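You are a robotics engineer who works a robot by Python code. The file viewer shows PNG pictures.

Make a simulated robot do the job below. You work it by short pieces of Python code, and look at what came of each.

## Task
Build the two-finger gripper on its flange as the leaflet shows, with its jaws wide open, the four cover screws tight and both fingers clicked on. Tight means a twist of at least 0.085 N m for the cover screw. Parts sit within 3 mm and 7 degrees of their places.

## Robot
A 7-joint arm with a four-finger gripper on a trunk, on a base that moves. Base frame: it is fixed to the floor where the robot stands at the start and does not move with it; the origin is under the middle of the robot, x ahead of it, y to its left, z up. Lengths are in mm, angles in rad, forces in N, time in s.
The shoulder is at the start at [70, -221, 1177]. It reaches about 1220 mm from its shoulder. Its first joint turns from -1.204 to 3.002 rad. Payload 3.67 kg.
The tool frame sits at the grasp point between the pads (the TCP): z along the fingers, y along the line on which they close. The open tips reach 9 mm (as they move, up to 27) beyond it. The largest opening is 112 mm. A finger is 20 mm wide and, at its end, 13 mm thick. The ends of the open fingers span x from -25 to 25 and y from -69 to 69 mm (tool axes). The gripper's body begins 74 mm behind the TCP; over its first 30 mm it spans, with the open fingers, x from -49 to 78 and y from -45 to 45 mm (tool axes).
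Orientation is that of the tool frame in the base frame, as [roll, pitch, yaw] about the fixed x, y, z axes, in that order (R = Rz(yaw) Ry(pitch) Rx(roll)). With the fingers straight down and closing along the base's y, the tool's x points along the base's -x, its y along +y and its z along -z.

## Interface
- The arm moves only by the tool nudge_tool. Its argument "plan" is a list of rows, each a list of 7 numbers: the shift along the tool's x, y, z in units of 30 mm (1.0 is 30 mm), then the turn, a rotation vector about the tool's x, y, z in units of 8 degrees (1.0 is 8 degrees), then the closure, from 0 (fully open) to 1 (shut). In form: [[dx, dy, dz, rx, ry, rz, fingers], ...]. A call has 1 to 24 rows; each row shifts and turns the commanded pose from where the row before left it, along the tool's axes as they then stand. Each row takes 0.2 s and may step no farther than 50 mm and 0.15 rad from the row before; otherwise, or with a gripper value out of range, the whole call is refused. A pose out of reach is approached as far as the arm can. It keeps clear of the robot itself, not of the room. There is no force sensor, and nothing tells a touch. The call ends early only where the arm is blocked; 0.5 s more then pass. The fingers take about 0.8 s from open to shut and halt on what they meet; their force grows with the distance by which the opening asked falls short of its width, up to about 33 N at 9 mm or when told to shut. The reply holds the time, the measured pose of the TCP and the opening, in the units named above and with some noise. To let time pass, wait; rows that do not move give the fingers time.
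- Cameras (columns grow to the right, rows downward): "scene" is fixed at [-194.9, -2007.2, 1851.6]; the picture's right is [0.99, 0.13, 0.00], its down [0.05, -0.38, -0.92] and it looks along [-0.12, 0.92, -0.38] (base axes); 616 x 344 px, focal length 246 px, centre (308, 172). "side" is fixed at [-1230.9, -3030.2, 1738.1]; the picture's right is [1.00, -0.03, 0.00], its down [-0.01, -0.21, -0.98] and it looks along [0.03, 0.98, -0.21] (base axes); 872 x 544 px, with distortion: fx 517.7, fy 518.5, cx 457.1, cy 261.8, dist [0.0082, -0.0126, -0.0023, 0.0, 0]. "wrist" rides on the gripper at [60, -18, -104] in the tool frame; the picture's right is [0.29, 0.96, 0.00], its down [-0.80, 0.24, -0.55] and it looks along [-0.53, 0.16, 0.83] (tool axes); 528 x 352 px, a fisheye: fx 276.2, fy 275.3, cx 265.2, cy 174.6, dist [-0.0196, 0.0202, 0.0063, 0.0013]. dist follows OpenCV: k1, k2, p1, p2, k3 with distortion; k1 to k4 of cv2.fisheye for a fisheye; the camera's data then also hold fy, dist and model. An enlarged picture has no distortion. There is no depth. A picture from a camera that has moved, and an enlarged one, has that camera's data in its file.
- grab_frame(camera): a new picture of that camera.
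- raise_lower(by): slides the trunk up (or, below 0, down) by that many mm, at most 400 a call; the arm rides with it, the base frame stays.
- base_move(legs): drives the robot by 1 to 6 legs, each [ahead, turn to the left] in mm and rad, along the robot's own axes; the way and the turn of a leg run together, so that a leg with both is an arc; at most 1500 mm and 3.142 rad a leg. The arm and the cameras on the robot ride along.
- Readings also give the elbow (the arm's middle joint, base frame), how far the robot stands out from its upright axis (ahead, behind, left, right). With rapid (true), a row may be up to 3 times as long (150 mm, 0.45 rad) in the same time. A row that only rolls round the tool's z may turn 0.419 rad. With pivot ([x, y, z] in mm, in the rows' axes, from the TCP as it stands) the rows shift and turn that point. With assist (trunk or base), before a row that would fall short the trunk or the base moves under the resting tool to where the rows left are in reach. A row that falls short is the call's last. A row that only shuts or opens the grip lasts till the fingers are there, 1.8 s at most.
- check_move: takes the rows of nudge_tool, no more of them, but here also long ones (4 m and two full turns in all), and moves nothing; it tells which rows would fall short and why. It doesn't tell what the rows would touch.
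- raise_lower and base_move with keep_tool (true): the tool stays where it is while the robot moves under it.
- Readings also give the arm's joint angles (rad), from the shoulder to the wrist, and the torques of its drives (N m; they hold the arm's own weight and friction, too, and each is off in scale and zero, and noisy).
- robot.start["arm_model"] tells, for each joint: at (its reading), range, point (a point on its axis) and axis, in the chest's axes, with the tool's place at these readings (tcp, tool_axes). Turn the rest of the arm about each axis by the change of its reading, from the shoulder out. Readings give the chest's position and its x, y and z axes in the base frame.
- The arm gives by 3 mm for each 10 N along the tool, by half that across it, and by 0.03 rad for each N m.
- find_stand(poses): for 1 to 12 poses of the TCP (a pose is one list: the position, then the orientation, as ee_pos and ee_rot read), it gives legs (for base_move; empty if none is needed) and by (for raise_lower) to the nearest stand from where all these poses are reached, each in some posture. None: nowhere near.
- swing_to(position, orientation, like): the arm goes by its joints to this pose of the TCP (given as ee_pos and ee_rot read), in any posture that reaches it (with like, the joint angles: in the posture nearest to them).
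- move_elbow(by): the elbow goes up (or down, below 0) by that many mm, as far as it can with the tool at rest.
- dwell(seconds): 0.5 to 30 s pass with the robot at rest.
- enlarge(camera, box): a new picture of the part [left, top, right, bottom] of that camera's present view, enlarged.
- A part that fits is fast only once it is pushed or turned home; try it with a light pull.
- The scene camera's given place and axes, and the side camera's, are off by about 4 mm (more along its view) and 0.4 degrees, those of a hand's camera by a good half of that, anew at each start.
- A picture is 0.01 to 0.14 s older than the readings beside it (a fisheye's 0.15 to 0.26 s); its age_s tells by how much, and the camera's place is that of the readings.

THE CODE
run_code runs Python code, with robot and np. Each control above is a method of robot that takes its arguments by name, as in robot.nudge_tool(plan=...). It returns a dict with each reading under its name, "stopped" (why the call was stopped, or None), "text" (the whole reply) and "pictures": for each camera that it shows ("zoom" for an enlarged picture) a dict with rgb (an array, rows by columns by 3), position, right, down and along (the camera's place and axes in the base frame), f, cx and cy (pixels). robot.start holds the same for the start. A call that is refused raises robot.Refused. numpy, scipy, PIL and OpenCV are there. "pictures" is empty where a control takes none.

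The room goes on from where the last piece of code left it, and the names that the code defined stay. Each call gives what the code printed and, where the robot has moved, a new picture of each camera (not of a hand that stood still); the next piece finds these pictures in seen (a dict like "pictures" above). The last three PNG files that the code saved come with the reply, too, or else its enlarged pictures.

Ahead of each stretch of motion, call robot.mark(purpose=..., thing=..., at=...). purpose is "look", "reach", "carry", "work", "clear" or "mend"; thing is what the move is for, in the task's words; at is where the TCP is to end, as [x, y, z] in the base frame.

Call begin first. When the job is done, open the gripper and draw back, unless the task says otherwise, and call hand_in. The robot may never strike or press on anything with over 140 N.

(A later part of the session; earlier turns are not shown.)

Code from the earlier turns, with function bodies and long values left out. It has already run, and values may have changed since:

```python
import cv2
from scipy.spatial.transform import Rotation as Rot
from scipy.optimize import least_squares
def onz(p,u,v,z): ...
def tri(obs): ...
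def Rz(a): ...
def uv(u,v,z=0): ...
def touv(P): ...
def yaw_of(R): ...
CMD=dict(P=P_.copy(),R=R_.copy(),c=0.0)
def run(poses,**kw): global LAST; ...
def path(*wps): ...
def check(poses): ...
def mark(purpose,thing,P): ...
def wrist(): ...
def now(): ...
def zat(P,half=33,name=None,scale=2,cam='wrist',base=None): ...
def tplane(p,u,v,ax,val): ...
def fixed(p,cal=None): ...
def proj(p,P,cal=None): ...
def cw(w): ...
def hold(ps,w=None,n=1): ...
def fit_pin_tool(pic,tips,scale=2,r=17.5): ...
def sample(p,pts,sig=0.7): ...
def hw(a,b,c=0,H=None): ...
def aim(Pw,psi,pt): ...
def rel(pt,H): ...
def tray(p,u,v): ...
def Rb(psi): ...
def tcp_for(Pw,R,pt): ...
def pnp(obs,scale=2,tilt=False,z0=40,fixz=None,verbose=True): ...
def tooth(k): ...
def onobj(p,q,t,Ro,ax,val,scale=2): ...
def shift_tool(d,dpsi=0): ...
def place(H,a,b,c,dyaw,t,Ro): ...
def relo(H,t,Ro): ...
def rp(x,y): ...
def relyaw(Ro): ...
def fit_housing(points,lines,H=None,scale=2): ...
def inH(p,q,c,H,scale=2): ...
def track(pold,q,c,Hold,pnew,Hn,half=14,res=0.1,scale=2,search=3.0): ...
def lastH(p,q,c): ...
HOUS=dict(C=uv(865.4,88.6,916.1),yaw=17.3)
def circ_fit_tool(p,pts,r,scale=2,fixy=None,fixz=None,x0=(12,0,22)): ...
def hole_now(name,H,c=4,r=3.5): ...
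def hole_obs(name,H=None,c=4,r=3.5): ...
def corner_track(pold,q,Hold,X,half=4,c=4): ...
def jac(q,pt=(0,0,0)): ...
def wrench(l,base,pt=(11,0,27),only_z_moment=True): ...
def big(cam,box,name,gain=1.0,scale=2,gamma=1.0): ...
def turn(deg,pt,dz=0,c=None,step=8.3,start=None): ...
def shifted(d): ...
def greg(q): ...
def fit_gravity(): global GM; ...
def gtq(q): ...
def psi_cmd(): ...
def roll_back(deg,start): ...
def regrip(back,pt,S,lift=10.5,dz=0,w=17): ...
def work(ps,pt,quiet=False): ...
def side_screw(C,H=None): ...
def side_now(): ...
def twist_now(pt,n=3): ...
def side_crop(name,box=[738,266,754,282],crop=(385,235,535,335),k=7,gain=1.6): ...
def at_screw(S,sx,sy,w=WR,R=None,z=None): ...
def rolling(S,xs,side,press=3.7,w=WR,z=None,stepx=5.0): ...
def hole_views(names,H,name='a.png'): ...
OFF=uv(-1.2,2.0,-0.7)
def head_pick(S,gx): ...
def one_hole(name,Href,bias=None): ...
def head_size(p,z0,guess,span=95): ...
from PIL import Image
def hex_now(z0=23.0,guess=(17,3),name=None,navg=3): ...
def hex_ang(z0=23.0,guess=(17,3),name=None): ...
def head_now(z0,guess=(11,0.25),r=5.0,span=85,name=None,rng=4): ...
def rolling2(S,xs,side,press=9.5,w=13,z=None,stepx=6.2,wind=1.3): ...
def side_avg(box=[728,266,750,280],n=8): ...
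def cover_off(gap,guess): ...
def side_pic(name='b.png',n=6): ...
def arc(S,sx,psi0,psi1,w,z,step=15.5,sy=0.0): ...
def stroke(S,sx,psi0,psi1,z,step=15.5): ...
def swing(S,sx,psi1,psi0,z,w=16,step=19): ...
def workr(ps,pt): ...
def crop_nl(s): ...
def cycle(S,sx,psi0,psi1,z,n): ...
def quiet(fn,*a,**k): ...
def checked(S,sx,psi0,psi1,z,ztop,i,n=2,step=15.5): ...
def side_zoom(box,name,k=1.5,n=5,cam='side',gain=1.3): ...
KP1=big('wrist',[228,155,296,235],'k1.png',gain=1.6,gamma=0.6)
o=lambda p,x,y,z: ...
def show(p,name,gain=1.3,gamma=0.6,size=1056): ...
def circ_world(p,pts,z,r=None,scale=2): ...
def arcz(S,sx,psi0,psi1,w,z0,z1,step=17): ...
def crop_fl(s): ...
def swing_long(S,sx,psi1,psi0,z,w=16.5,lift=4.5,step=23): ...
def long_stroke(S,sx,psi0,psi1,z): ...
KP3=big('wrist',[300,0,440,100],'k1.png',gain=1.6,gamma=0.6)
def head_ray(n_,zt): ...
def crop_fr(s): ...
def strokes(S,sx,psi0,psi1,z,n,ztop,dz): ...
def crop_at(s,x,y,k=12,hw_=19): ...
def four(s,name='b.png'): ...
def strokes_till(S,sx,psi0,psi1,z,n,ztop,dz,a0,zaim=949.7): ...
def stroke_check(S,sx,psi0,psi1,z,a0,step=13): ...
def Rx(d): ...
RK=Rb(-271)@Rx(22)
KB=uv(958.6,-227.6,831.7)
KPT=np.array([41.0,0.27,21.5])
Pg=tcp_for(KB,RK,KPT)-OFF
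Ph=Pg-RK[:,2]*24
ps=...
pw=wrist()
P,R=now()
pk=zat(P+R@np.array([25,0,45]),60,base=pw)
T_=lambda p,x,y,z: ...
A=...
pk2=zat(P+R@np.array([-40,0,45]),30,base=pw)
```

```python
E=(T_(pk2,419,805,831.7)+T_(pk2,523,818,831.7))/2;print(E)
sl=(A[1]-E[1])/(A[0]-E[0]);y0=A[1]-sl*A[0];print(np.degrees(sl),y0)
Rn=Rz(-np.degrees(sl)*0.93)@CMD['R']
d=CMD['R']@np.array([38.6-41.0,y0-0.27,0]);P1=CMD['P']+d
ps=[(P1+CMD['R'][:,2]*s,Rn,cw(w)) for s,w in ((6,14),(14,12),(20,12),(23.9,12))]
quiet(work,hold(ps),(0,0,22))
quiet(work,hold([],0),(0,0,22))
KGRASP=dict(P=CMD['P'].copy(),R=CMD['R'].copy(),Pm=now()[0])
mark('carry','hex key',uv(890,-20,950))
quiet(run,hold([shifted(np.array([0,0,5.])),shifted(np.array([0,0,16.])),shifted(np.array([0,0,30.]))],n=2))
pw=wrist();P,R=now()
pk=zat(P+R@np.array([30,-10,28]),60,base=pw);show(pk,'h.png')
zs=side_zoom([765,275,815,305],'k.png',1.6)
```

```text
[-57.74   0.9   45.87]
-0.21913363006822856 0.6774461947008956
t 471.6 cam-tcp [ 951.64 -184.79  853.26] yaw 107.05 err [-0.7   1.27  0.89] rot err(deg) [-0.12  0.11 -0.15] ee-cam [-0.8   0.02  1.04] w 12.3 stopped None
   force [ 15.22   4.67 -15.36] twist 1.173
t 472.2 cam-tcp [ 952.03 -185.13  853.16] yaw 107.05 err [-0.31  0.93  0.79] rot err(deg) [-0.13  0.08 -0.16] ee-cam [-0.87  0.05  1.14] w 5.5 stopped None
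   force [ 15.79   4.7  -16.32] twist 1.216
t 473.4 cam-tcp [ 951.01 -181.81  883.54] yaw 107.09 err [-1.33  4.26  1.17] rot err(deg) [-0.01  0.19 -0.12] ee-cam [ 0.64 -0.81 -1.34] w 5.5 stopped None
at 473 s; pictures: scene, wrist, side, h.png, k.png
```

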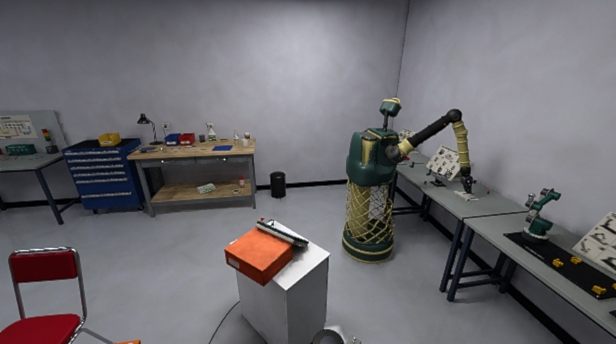

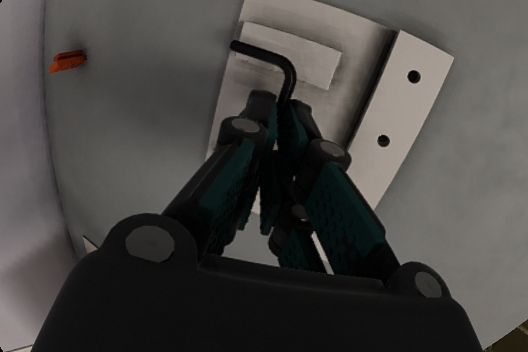

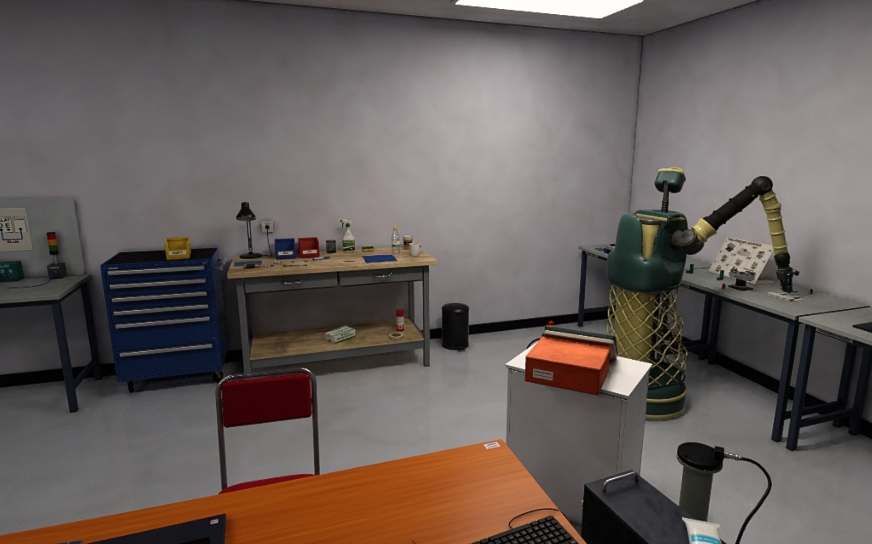

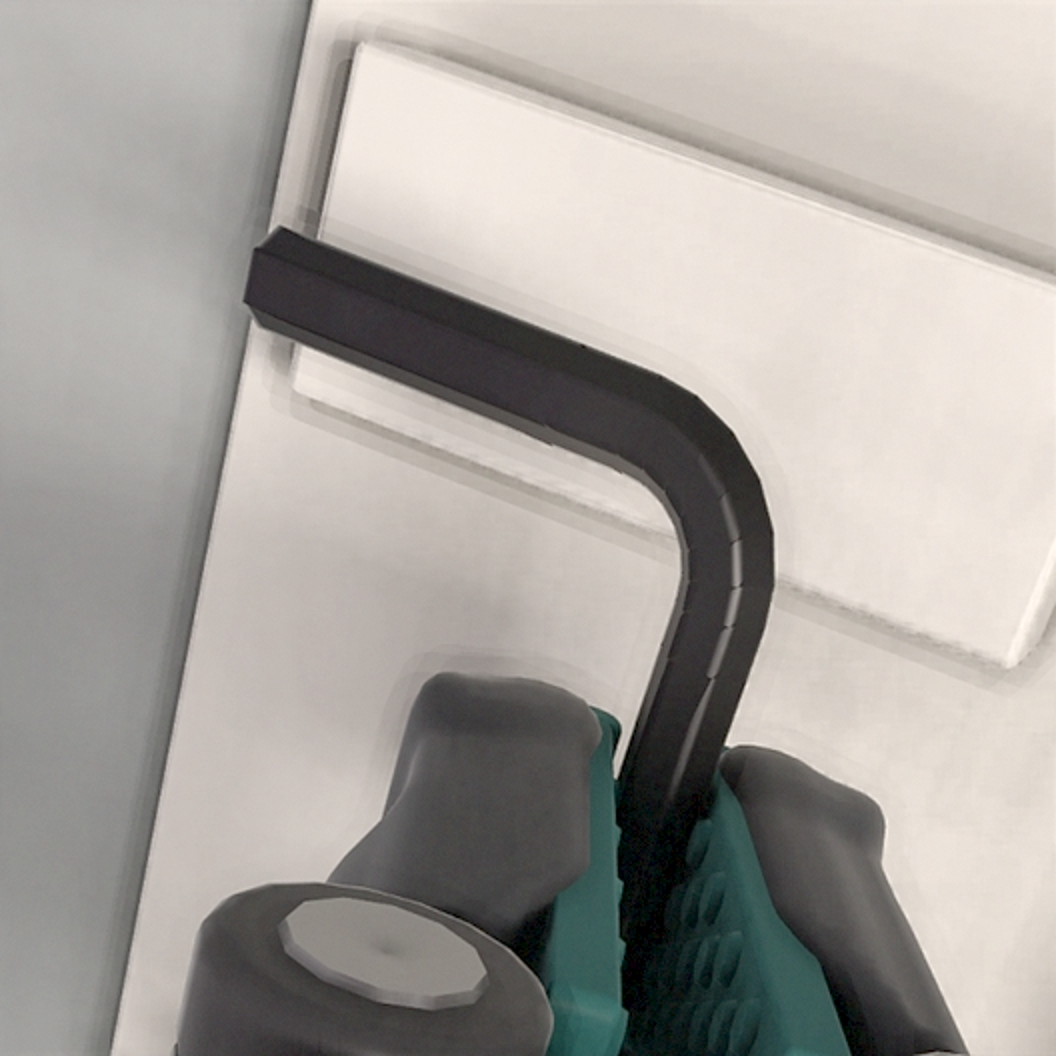

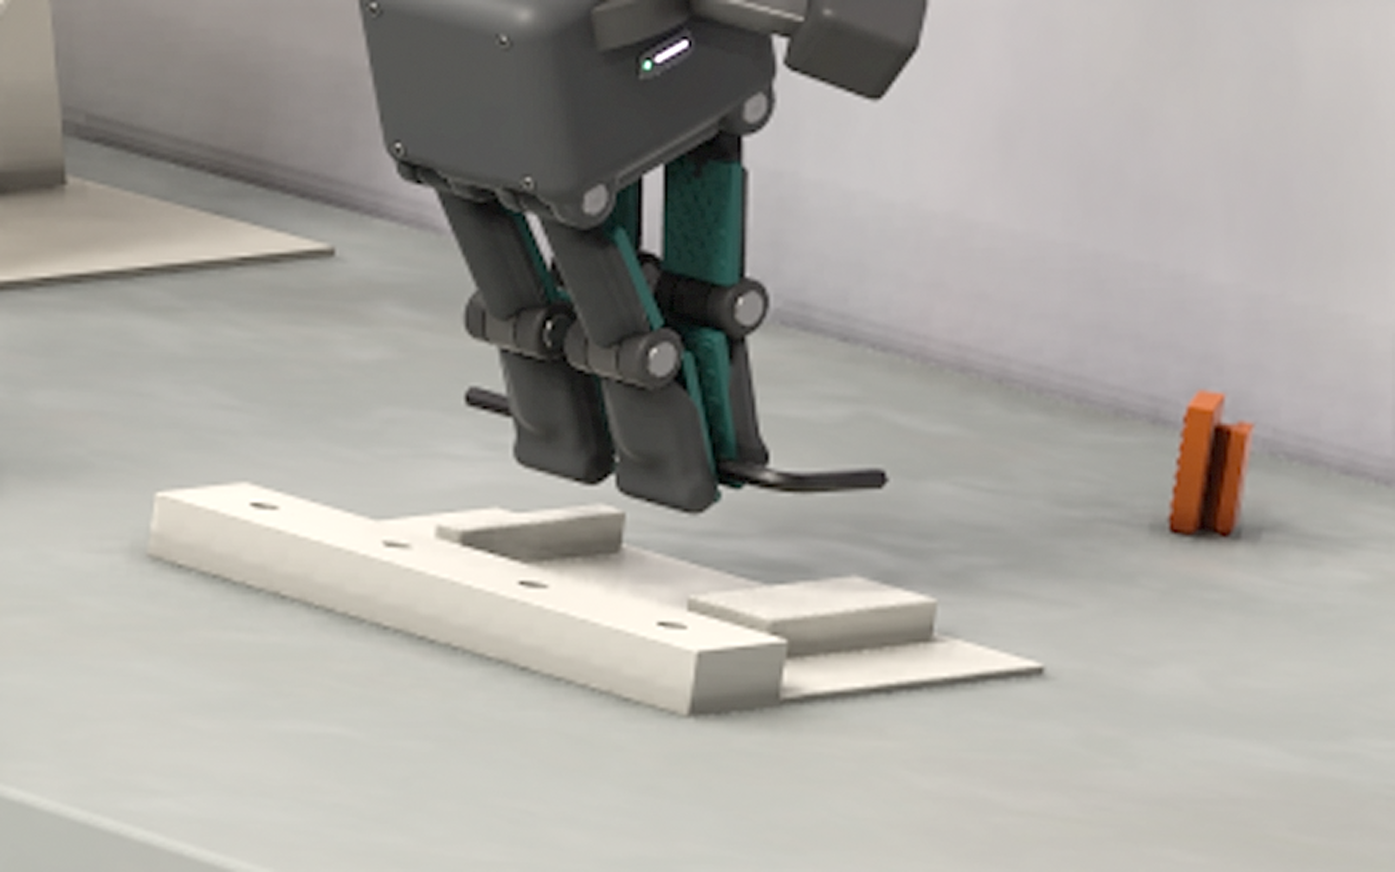

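```python
def tproj(p,q):
    P,R=now();return 2*proj(p,P+R@np.array(q,float))
def key_pts(x0,z0,th,L,y0=0.27):
    es=np.array([0,-np.cos(th),np.sin(th)]);el=np.array([1.,0,0]);nu=np.array([0,-np.sin(th),-np.cos(th)]);K=np.array([x0,y0,z0]);T=K+L*es
    return K,T,el,es,nu
Pn,Rn_=now()
def f(x):
    K,T,el,es,nu=key_pts(*x)
    pr=lambda q:2*proj(pk,Pn+Rn_@q)
    r=[pr(T+2.887*el)-(281,226),pr(T-2.887*el)-(262,327),pr(T+1.443*el+2.5*nu)-(253,248),pr(T-1.443*el+2.5*nu)-(244,304)]
    a,b=pr(K-12*el),pr(K-20*el);d=(b-a)/np.linalg.norm(b-a);m=np.array([(655+745)/2,(690+700)/2])-a
    return np.r_[np.concatenate(r)/16,(m[0]*d[1]-m[1]*d[0])/16,(x[3]-33.8)*0.3,(x[1]-22)*0.05]
s=least_squares(f,[41,22,0.5,33.8]);print(s.x,np.degrees(s.x[2]),s.fun.round(2))
```

```text
[42.33 15.12  0.49 33.79] 28.335152074281197 [ 0.07 -0.07 -0.02  0.11  0.01  0.08 -0.06 -0.12  0.12 -0.   -0.34]
at 473 s; pictures: none, as the robot has not moved
```

```python
RW=Rb(-180.7);KP_=np.array([42,0.27,21.])
def kpose(V_,z,Rr=RW): return tcp_for(uv(885,V_,z),Rr,KP_)-OFF
P1=kpose(-17,918.5)
ps=path(dict(P=uv(930,-160,925),R=Rb(-250)@Rx(14),ease=False),dict(P=uv(865,-75,944),R=Rb(-200)@Rx(3),ease=False),dict(P=P1+uv(0,-14,0),R=Rb(-183),ease=False),dict(P=P1,R=RW,ease=False))
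print(len(ps));check(ps)
mark('work','hex key, turned in the hand',kpose(12,939))
work(hold(ps,n=2),(42,-30,37))
pw=wrist();P,R=now()
pk=zat(P+R@np.array([42,-25,30]),60,base=pw);show(pk,'h.png')
zs=side_zoom([732,258,768,284],'k.png',1.4)
```

```text
14
every row is in reach
NOTE ["joints allow a turn about the tool's z of: [2.793, -4.014]"]
t 476.9 cam-tcp [842.8  -14.78 940.4 ] yaw -162.98 err [-1.4   3.44  0.2 ] rot err(deg) [ 0.36  0.1  -0.28] ee-cam [-0.39 -0.49 -0.8 ] w 5.5 stopped None
   q [2.52 0.73 0.32 2.24 1.9  0.83 0.99] tq [ 30.52 -16.23  11.87  -4.03  -0.07  -0.12   0.06] elbow [ 607.76 -293.79 1475.5 ]
   force [-0.2   0.3   1.86] twist -0.004
at 477 s; pictures: scene, wrist, side, h.png, k.png
```

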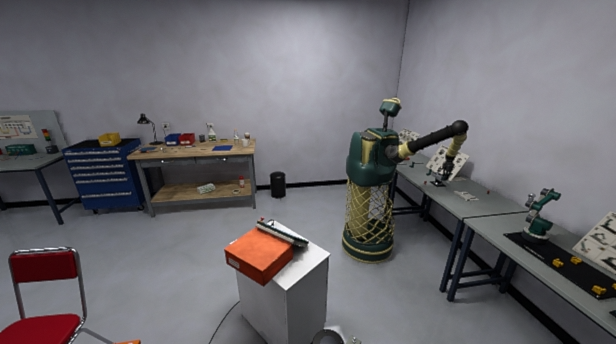

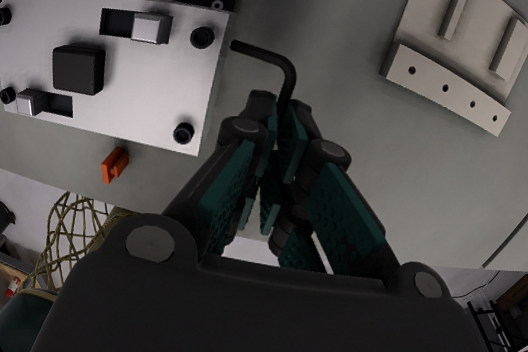

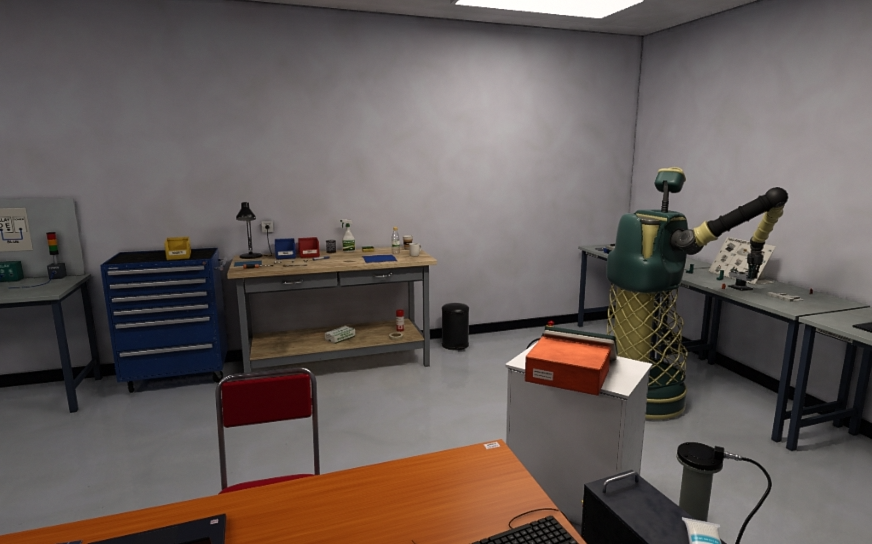

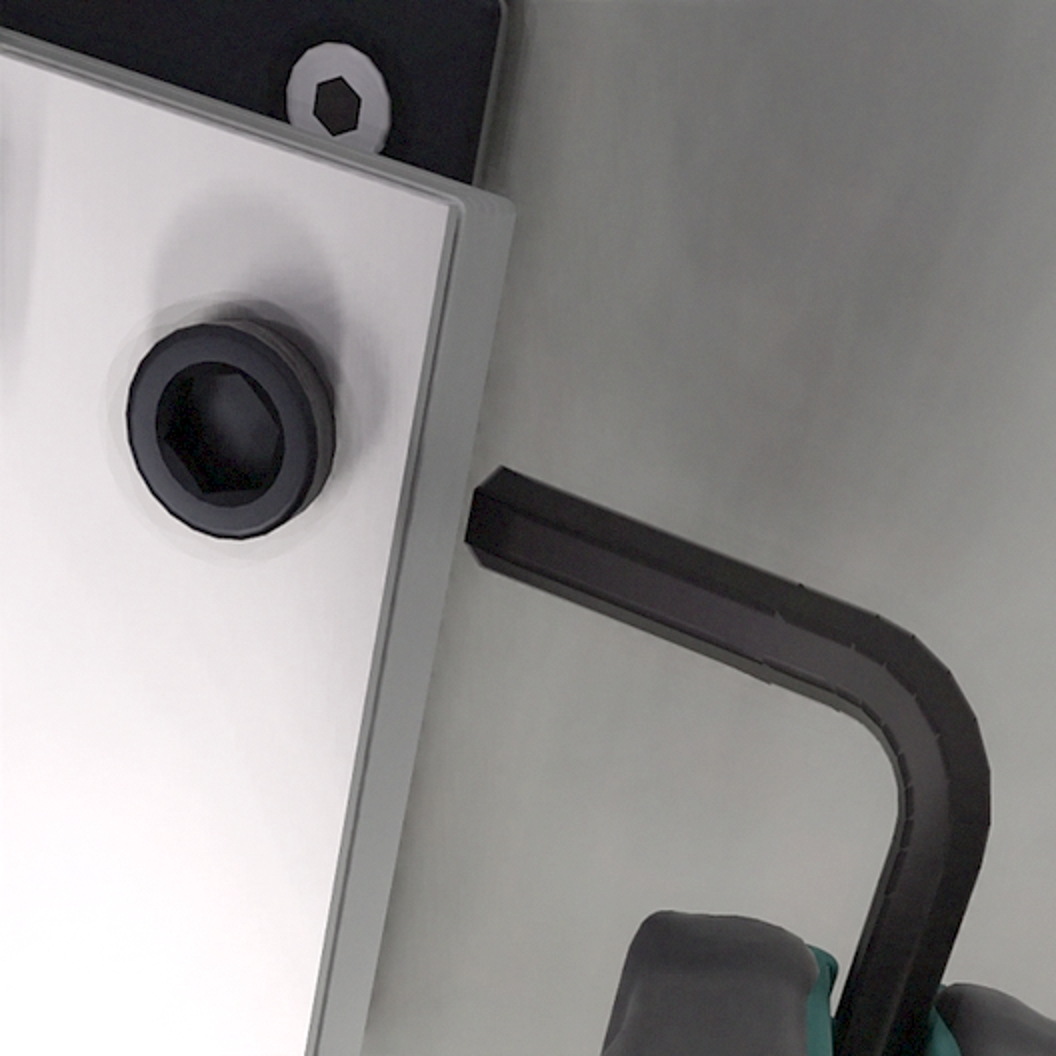

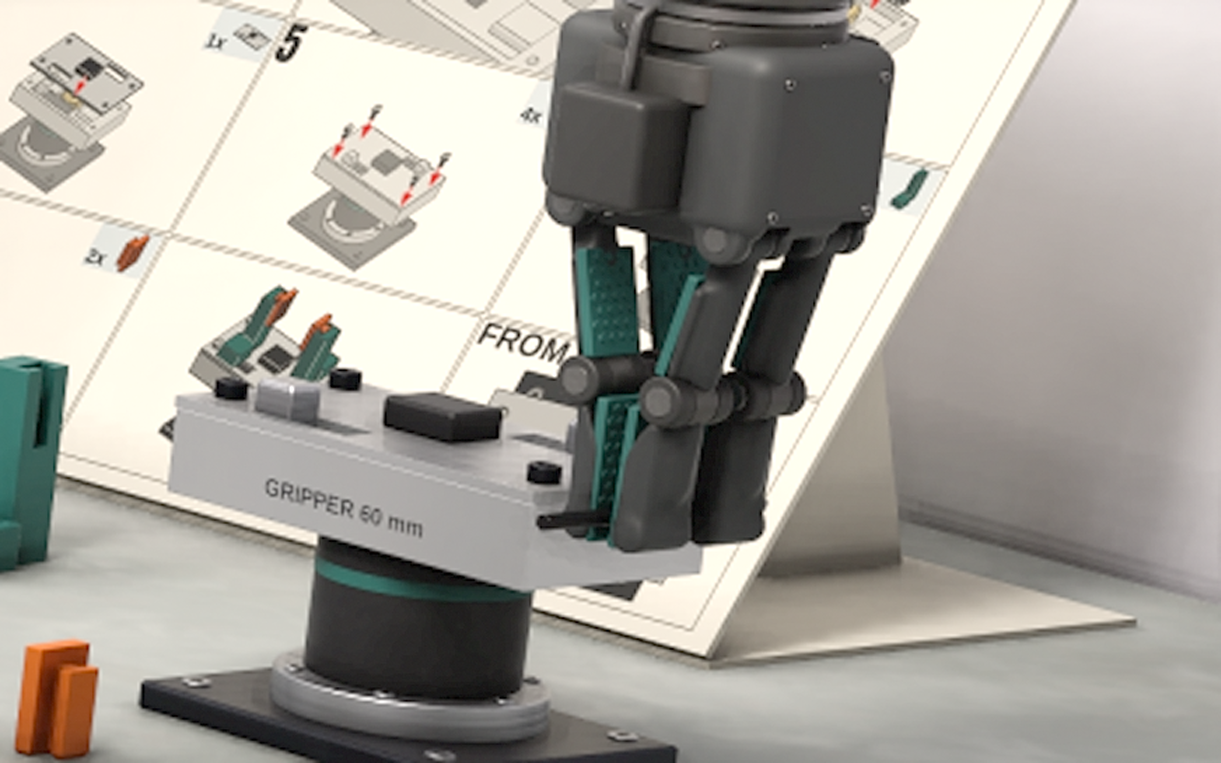

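```python
T_=lambda p,x,y,z: R.T@(onz(p,x/2,y/2,z)-P)
wy=T_(pk,410,500,916.1);print('wall',wy,'tip',tplane(pk,470/2,515/2,2,35.0))
gap=-wy[1]-31.2;print(gap)
L=33.8;P0=CMD['P'].copy();yv=-CMD['R'][:,1]
def roll_pose(th,extra):
    t,t0=np.radians(th),np.radians(28)
    dv=(L*np.cos(t0)+2.5*np.sin(t0))-(L*np.cos(t)+2.5*np.sin(t));dz=(L*np.sin(t)-2.5*np.cos(t))-(L*np.sin(t0)-2.5*np.cos(t0))
    return (P0+yv*(gap+dv+extra[0])+[0,0,dz+extra[1]],CMD['R'].copy(),1.0)
ps=[roll_pose(28,(-0.5,0)),roll_pose(30,(1.2,1.0)),roll_pose(36,(2,2.2)),roll_pose(44,(2,3)),roll_pose(53,(2,3.3))]
F,M=quiet(work,hold(ps,n=2),(42,-20,48))
pw=wrist();P,R=now()
pk=zat(P+R@np.array([42,-12,30]),60,base=pw);show(pk,'h.png')
```

```text
wall [ 42.9  -33.58  24.43] tip [ 41.63 -31.04  35.  ]
2.3779174724762875
t 478.5 cam-tcp [843.86  -3.94 955.41] yaw -163.07 err [-0.5   1.22  0.08] rot err(deg) [-0.05 -0.   -0.37] ee-cam [-1.26  0.28  1.29] w 5.8 stopped None
   force [0.63 3.96 0.76] twist -0.008
at 479 s; pictures: scene, wrist, side, h.png
```

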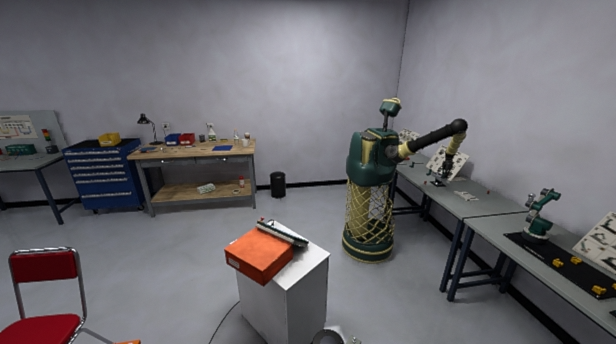

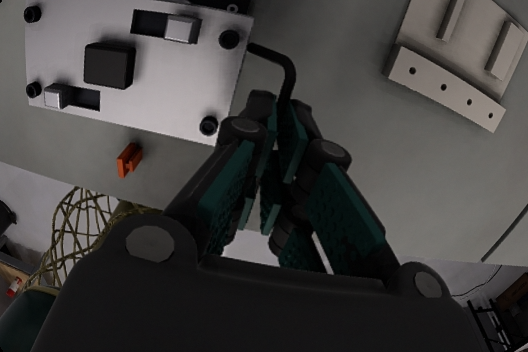

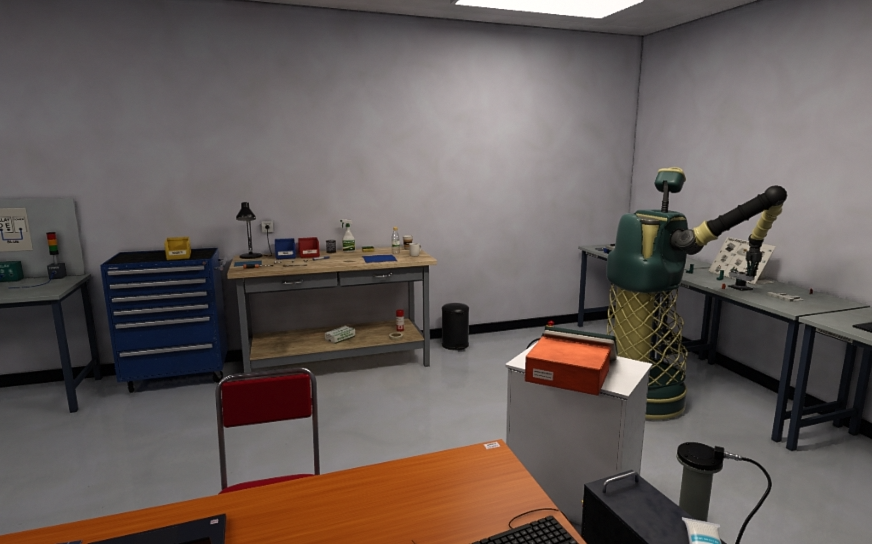

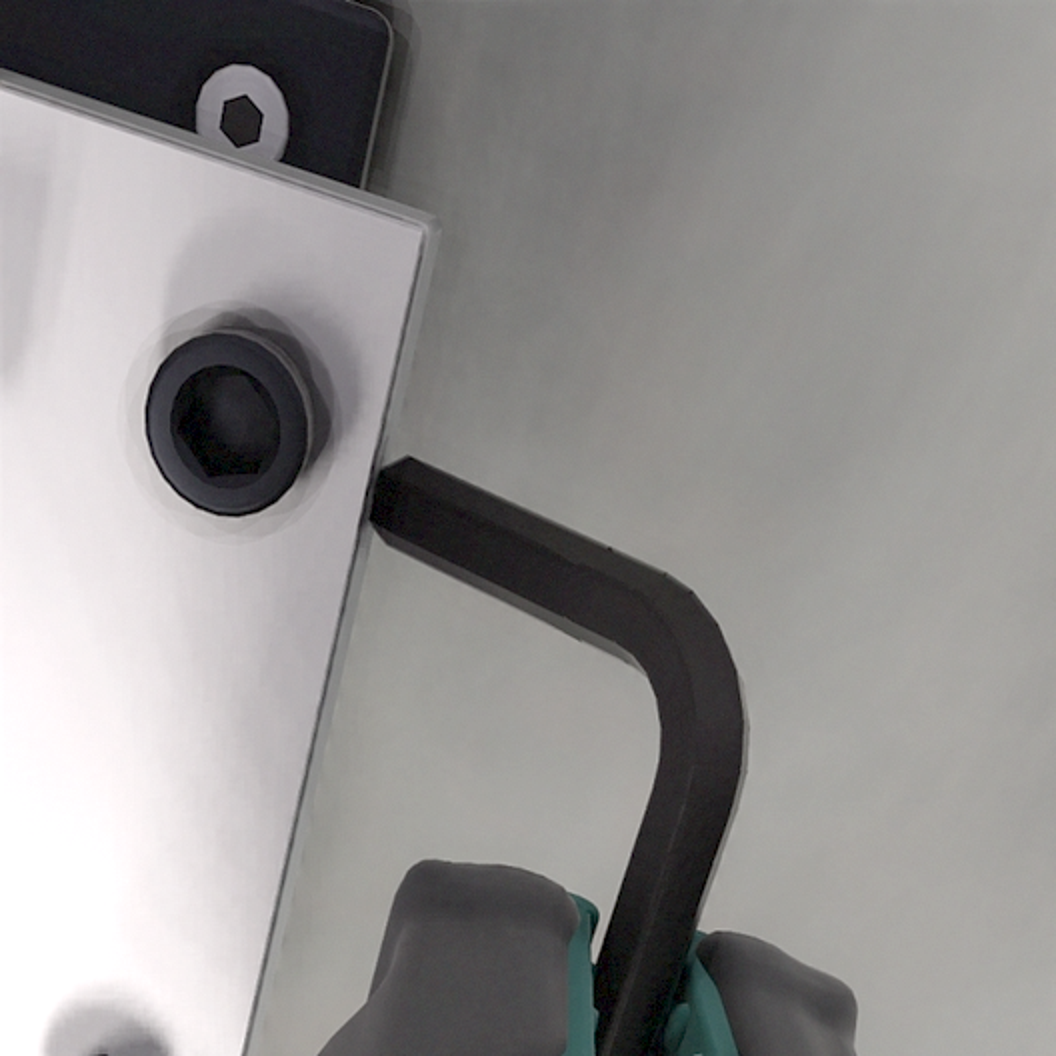

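```python
ps=[roll_pose(62,(1.8,3.2)),roll_pose(71,(1.6,3)),roll_pose(80,(1.3,3)),roll_pose(87,(1.2,3))]
F,M=quiet(work,hold(ps,n=2),(42,-3,54))
pw=wrist();P,R=now()
pk=zat(P+R@np.array([42,0,35]),36,base=pw);show(pk,'h.png',1.5,0.5)
zs=side_zoom([738,262,760,280],'k.png',1.4)
```

```text
t 479.8 cam-tcp [844.02  14.29 964.09] yaw -162.66 err [-0.55  2.18  0.93] rot err(deg) [0.14 0.12 0.04] ee-cam [-0.03 -0.11  0.91] w 4.6 stopped None
   force [-0.08 -0.02  2.5 ] twist -0.010
at 480 s; pictures: scene, wrist, side, h.png, k.png
```

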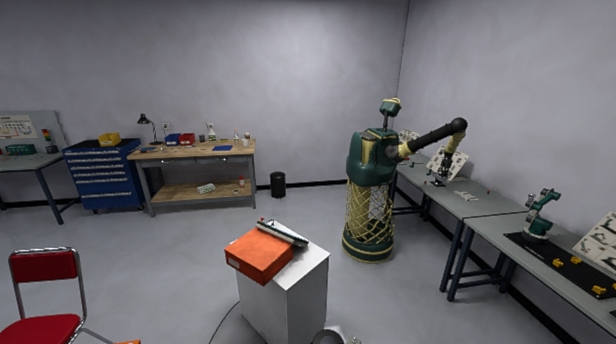

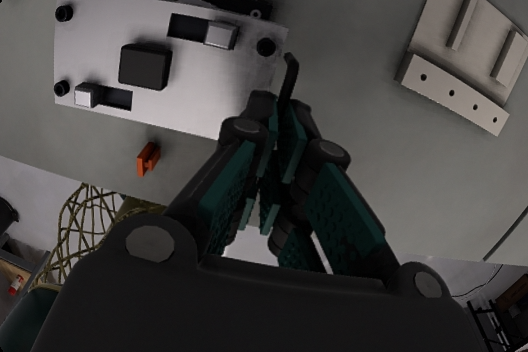

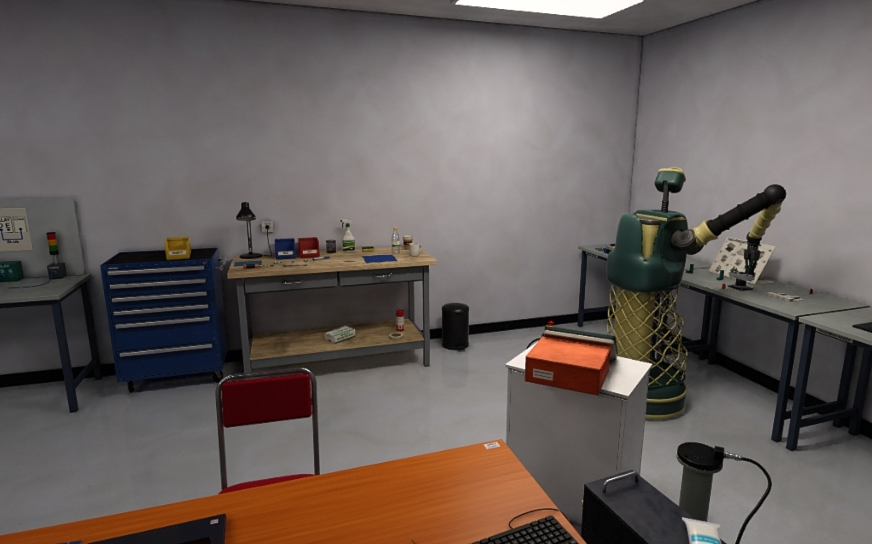

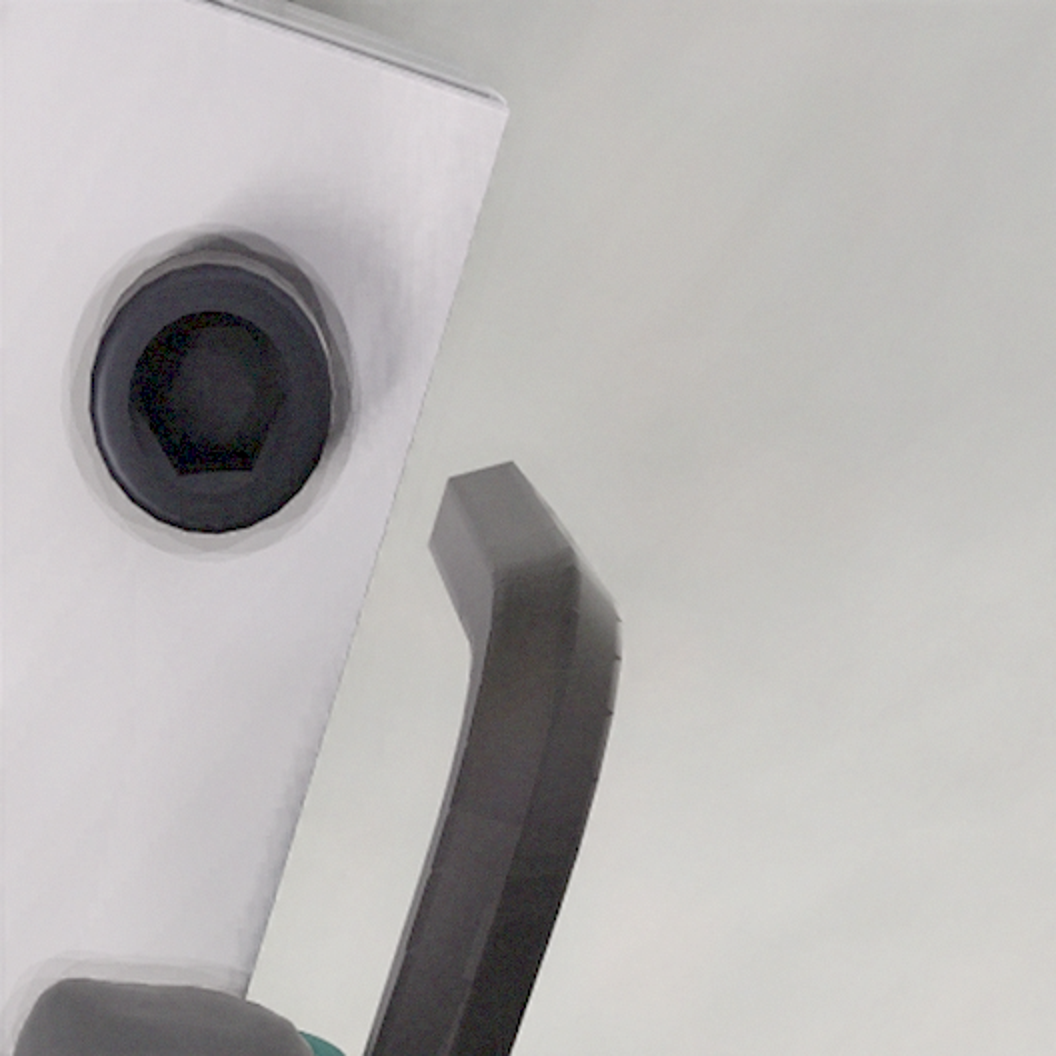

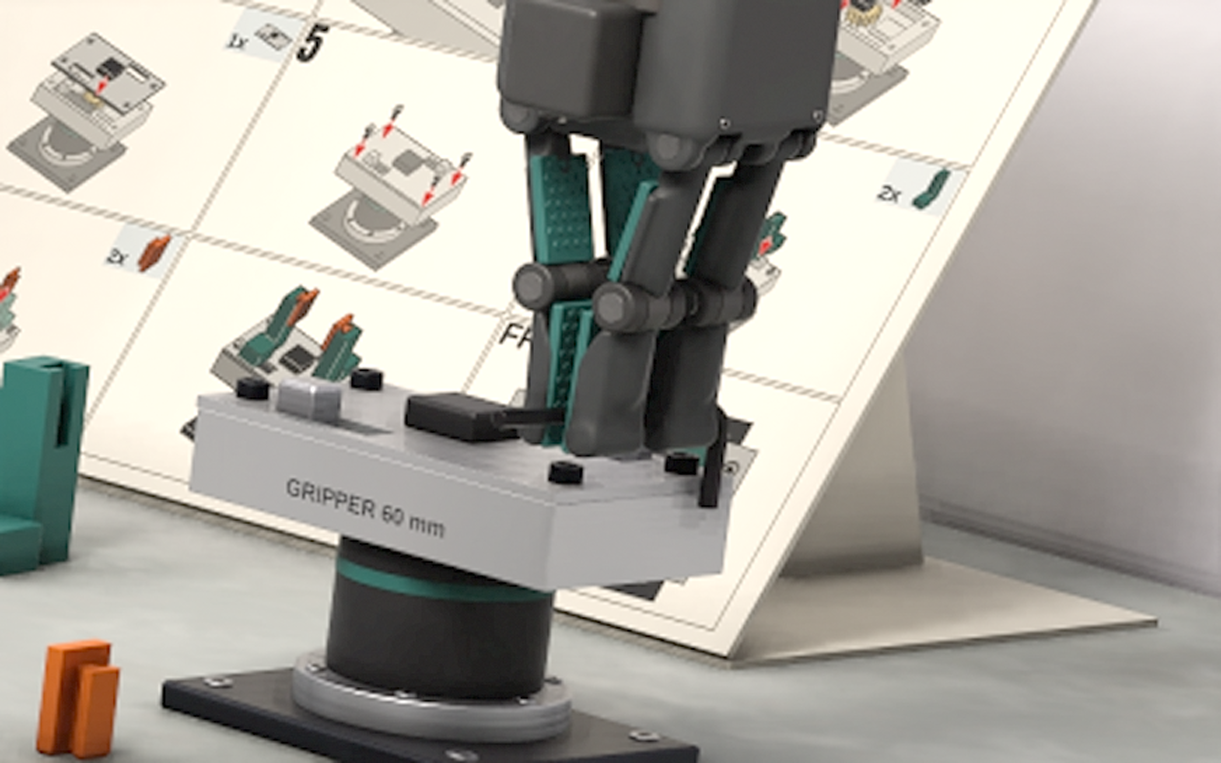

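```python
def key_tip(p,z,pts=((513,461),(449,478),(428,544))):
    q=np.array([tplane(p,u/2,v/2,2,z)[:2] for u,v in pts]);m=np.array([[2.887,0],[1.443,-2.5],[-1.443,-2.5]])
    def f(x):
        c,s_=np.cos(x[2]),np.sin(x[2]);return (x[:2]+x[3]*m@np.array([[c,s_],[-s_,c]])-q).ravel()
    s=least_squares(f,[42,0,0,1]);print(z,s.x[:2],'ang',np.degrees(s.x[2]).round(1),'scale',s.x[3].round(3));return s.x
for z in (52,56,60): key_tip(pk,z)
print('long arm',(tplane(pk,385/2,1000/2,2,22)+tplane(pk,525/2,1030/2,2,22))/2,np.linalg.norm(tplane(pk,385/2,1000/2,2,22)-tplane(pk,525/2,1030/2,2,22)))
# tip height from the side camera, against the far-right head
u0=proj(zs,hw(24,-61,4,HOUS))*1.4;print(u0,proj(zs,hw(24,-61,10,HOUS))*1.4)
for z in (52,56,60): print(z,proj(zs,P+R@np.array([42,0.3,z]))*1.4-u0+np.array([681,469.5]))
print(proj(zs,P+R@np.array([-53,0.3,22]))*1.4-u0+np.array([681,469.5]))
qs=R.T@(hw(24,-61,9.5,HOUS)-P);a=hex_ang(z0=P[2]-925.6,guess=qs[:2],name='h0.png')
```

```text
52 [41.37  0.55] ang 0.6 scale 0.996
56 [40.87  1.07] ang 0.6 scale 1.021
60 [40.36  1.58] ang 0.6 scale 1.047
long arm [28.08  1.13 22.  ] 5.68737065958766
[656.51 416.25] [658.79 397.97]
52 [708.2  504.46]
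56 [706.62 516.66]
60 [705.05 528.86]
[489.22 434.53]
head (tool) [ 44.54 -13.59  38.49] fit 0.045
hex tool 11.3  world(cw) 54.0  strength 0.050
at 480 s; pictures: h0.png
```

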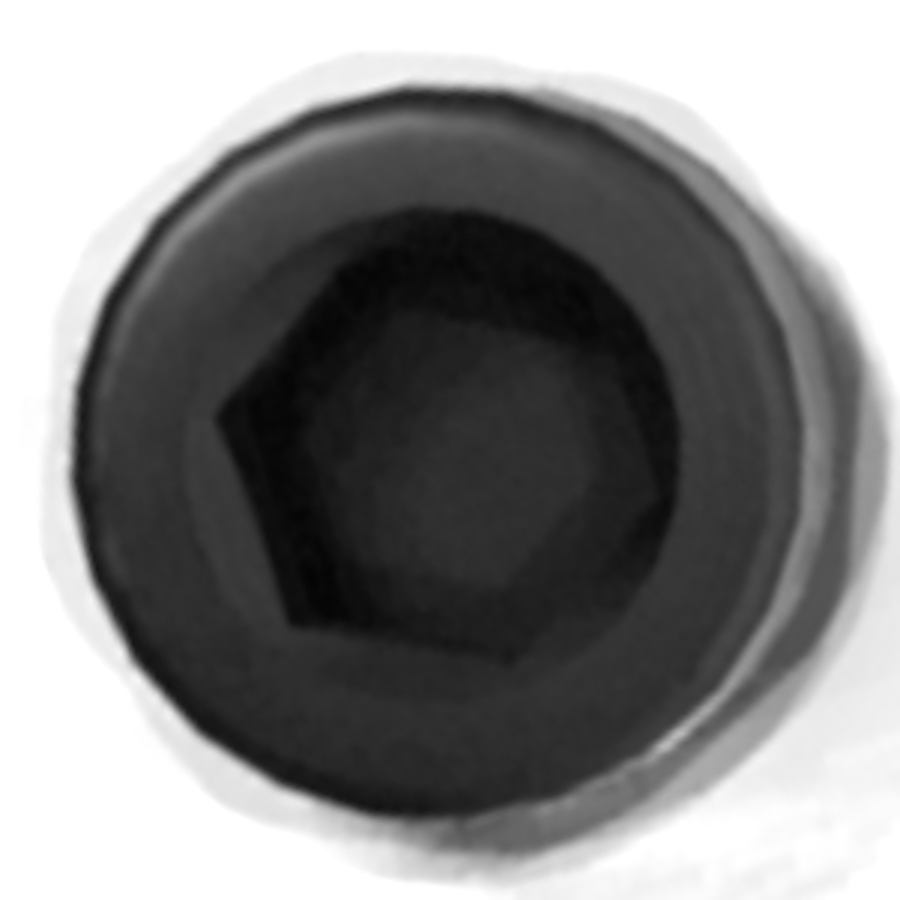

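```python
KT=np.array([41.3,0.62,52.6]);KANG=0.6
qs,e=head_now(P[2]-925.6,qs[:2]);Sw=P+R@qs
w=aim(np.r_[Sw[:2],926.1+2.0],yaw_of(R)-(10.3-KANG),KT)
mark('carry','hex key, into the fourth cover screw',w['P']+[0,0,-5])
ps=path(dict(P=CMD['P']+uv(0,-1,10),ease=False),dict(P=CMD['P']+uv(0,0,20),R=Rz(-2)@CMD['R'],ease=False),dict(P=w['P']+[0,0,3.5],R=w['R'],ease=False),dict(P=w['P'],ease=False))
quiet(work,hold(ps,n=2),KT)
def head_key(zt,guess,excl=55,rng=2.5):
    """head's centre (tool frame) from its whole outline, leaving out the side that the key hides"""
    P,R=now();pw=wrist();z0=P[2]-zt;C0=np.array([guess[0],guess[1],z0]);p=zat(P+R@C0,24,base=pw)
    cam=R.T@(fixed(p)['position']-P);ang=np.radians(np.arange(-180+excl,181-excl,4));D=np.stack([np.cos(ang),np.sin(ang),0*ang],1)
    near=(D[:,:2]@(cam-C0)[:2]>0);dz=np.where(near,5.4,0.0)[:,None]*np.array([0,0,1.])
    W=lambda q:P+q@R.T
    g=np.arange(-rng,rng+.01,0.2);GX,GY=np.meshgrid(g,g);off=np.stack([GX.ravel(),GY.ravel(),0*GX.ravel()],1)
    s=np.log(sample(p,W(C0+off[:,None]+dz+D*5.35))+6)-np.log(sample(p,W(C0+off[:,None]+dz+D*4.55))+6)
    C=C0+off[np.argmax(np.tanh(s).sum(1))]
    for it in range(3):
        rr=np.arange(4.4,5.5,0.03);prof=np.log(sample(p,W(C+dz[:,None]+D[:,None]*rr[None,:,None]))+6);k=np.argmax(np.gradient(prof,axis=1)[:,2:-2],1)+2
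        pts=C[:2]+D[:,:2]*rr[k][:,None];s=least_squares(lambda x:np.linalg.norm(pts-x[:2],axis=1)-x[2],[*C[:2],4.95],loss='cauchy',f_scale=0.08);C[:2]=s.x[:2]
    e=np.mean(np.minimum(abs(s.fun),0.3));print('head under key',C,'r %.2f fit %.3f'%(s.x[2],e),'off',C[:2]-KT[:2]);return C,p
C,p=head_key(925.6,KT);show(p,'h.png',1.6,0.5)
def side_key(name='k.png',box=[738,262,760,280],crop=None):
    s=side_avg();im=np.clip((s/255)**0.6*255*1.3,0,255).astype(np.uint8)
    Image.fromarray(cv2.resize(im[150:400,250:750],None,fx=3,fy=3,interpolation=cv2.INTER_CUBIC)).save(name);return s
s=side_key()
```

```text
head (tool) [ 44.54 -13.58  38.49] fit 0.044
t 481.5 cam-tcp [848.19  34.22 979.56] yaw -172.43 err [-0.57  1.05 -0.31] rot err(deg) [ 0.13  0.07 -0.03] ee-cam [-0.46 -0.43 -0.96] w 4.6 stopped None
   force [-0.5   0.09  3.88] twist -0.032
head under key [41.56  0.54 53.96] r 4.80 fit 0.119 off [ 0.26 -0.08]
at 481 s; pictures: scene, wrist, side, h.png, k.png
```

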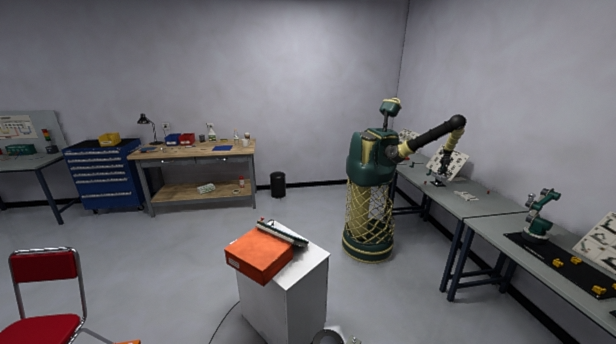

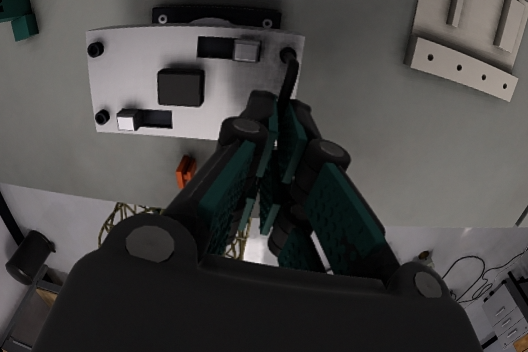

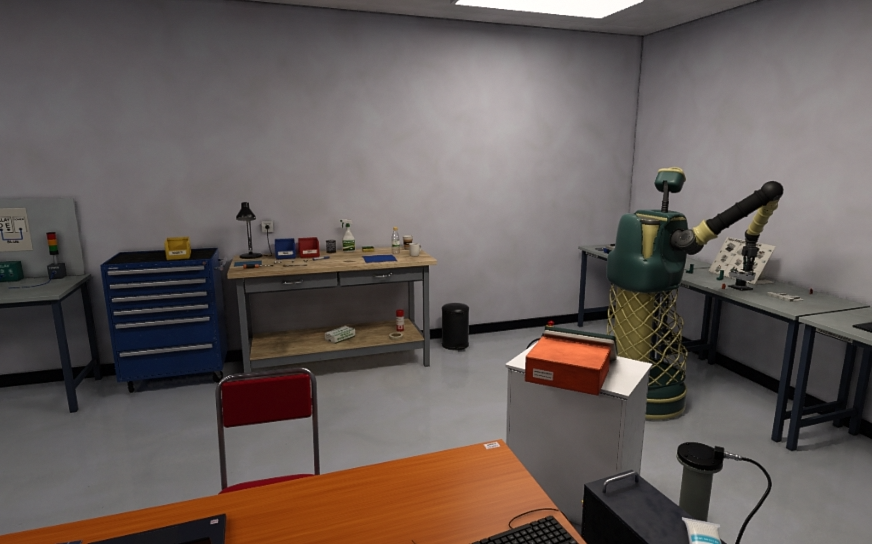

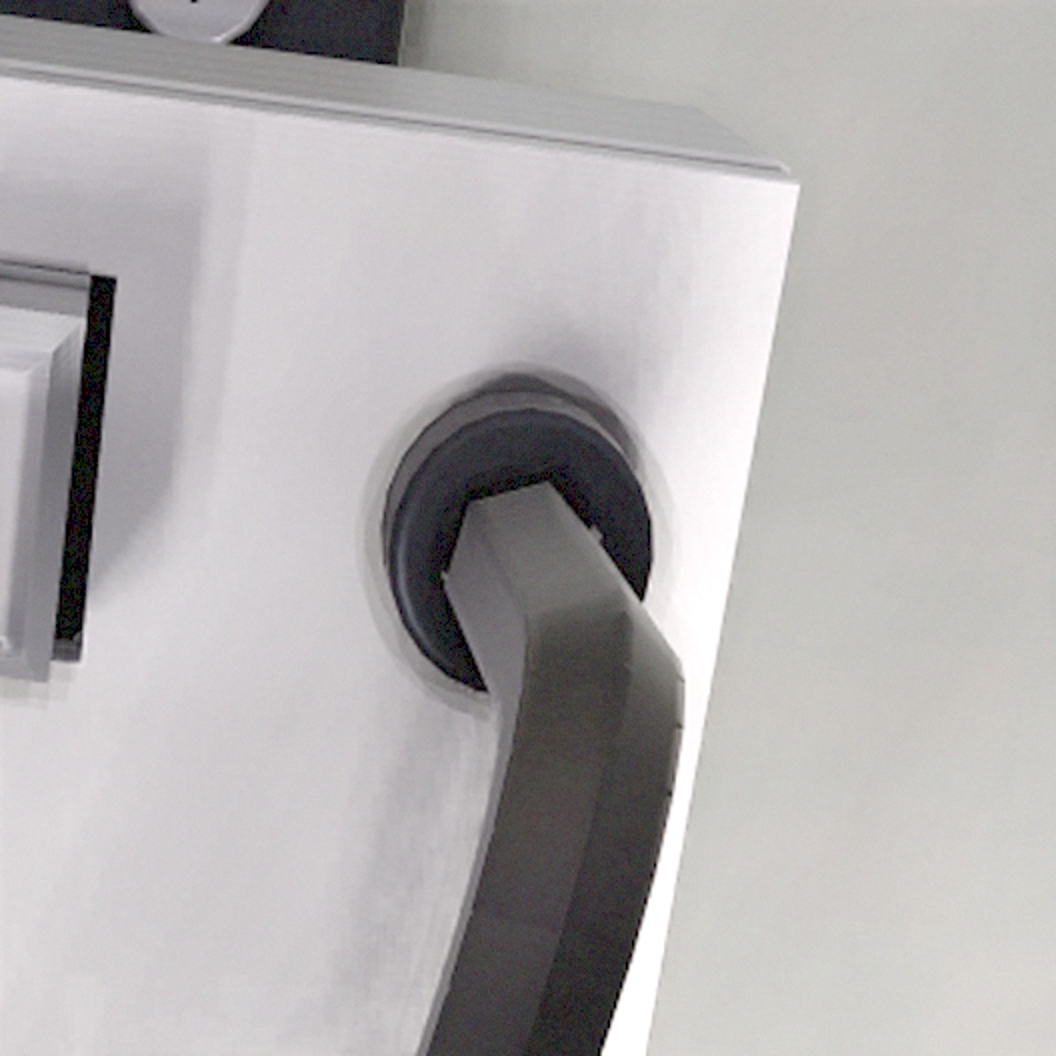

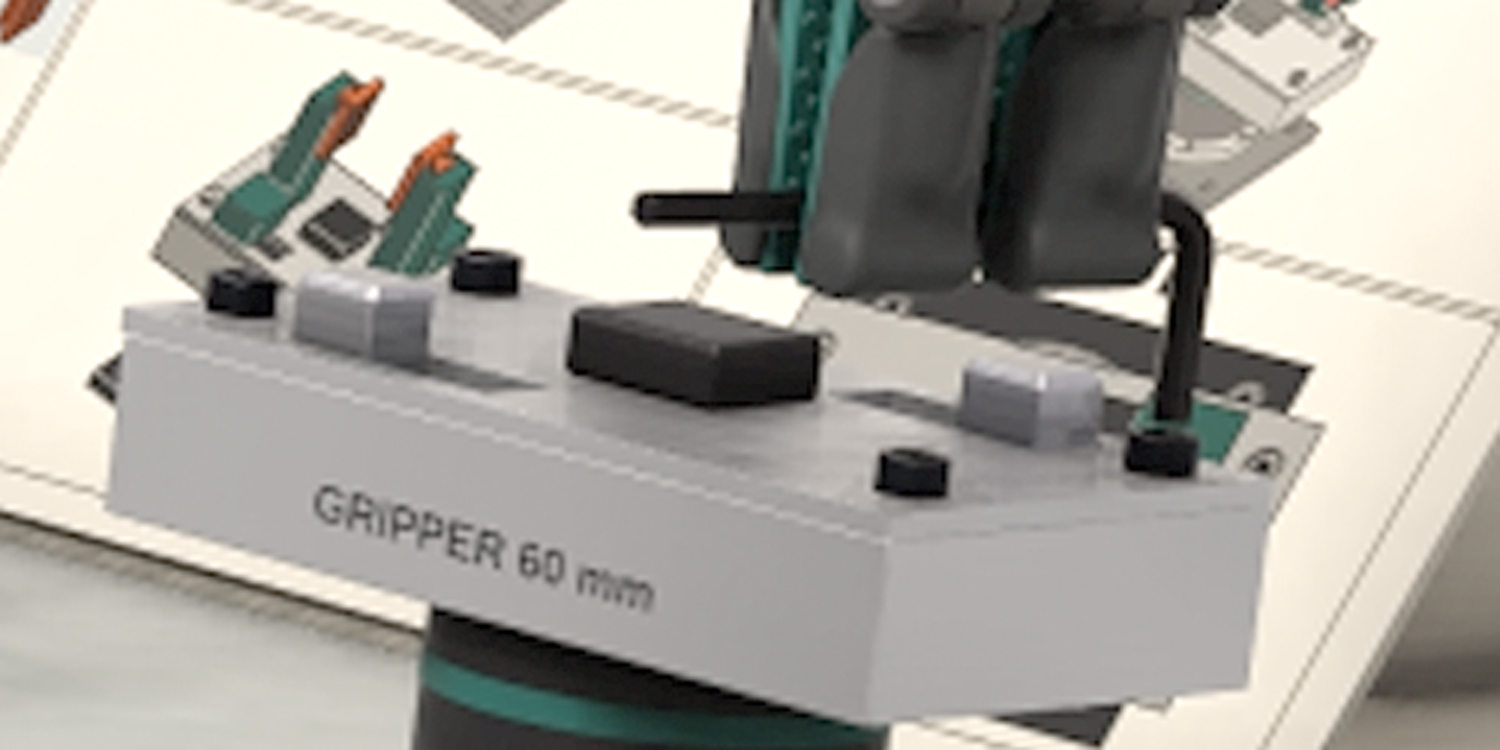

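```python
robot.dwell(seconds=0.5)
C,p=head_key(925.4,KT);show(p,'h.png',1.6,0.5)
s=side_avg(n=10)
Image.fromarray(crop_at(s,638,288,k=14,hw_=32)).save('k.png')
```

```text
head under key [41.13  0.58 54.26] r 4.84 fit 0.126 off [-0.17 -0.04]
at 482 s; pictures: scene, wrist, side, h.png, k.png
```

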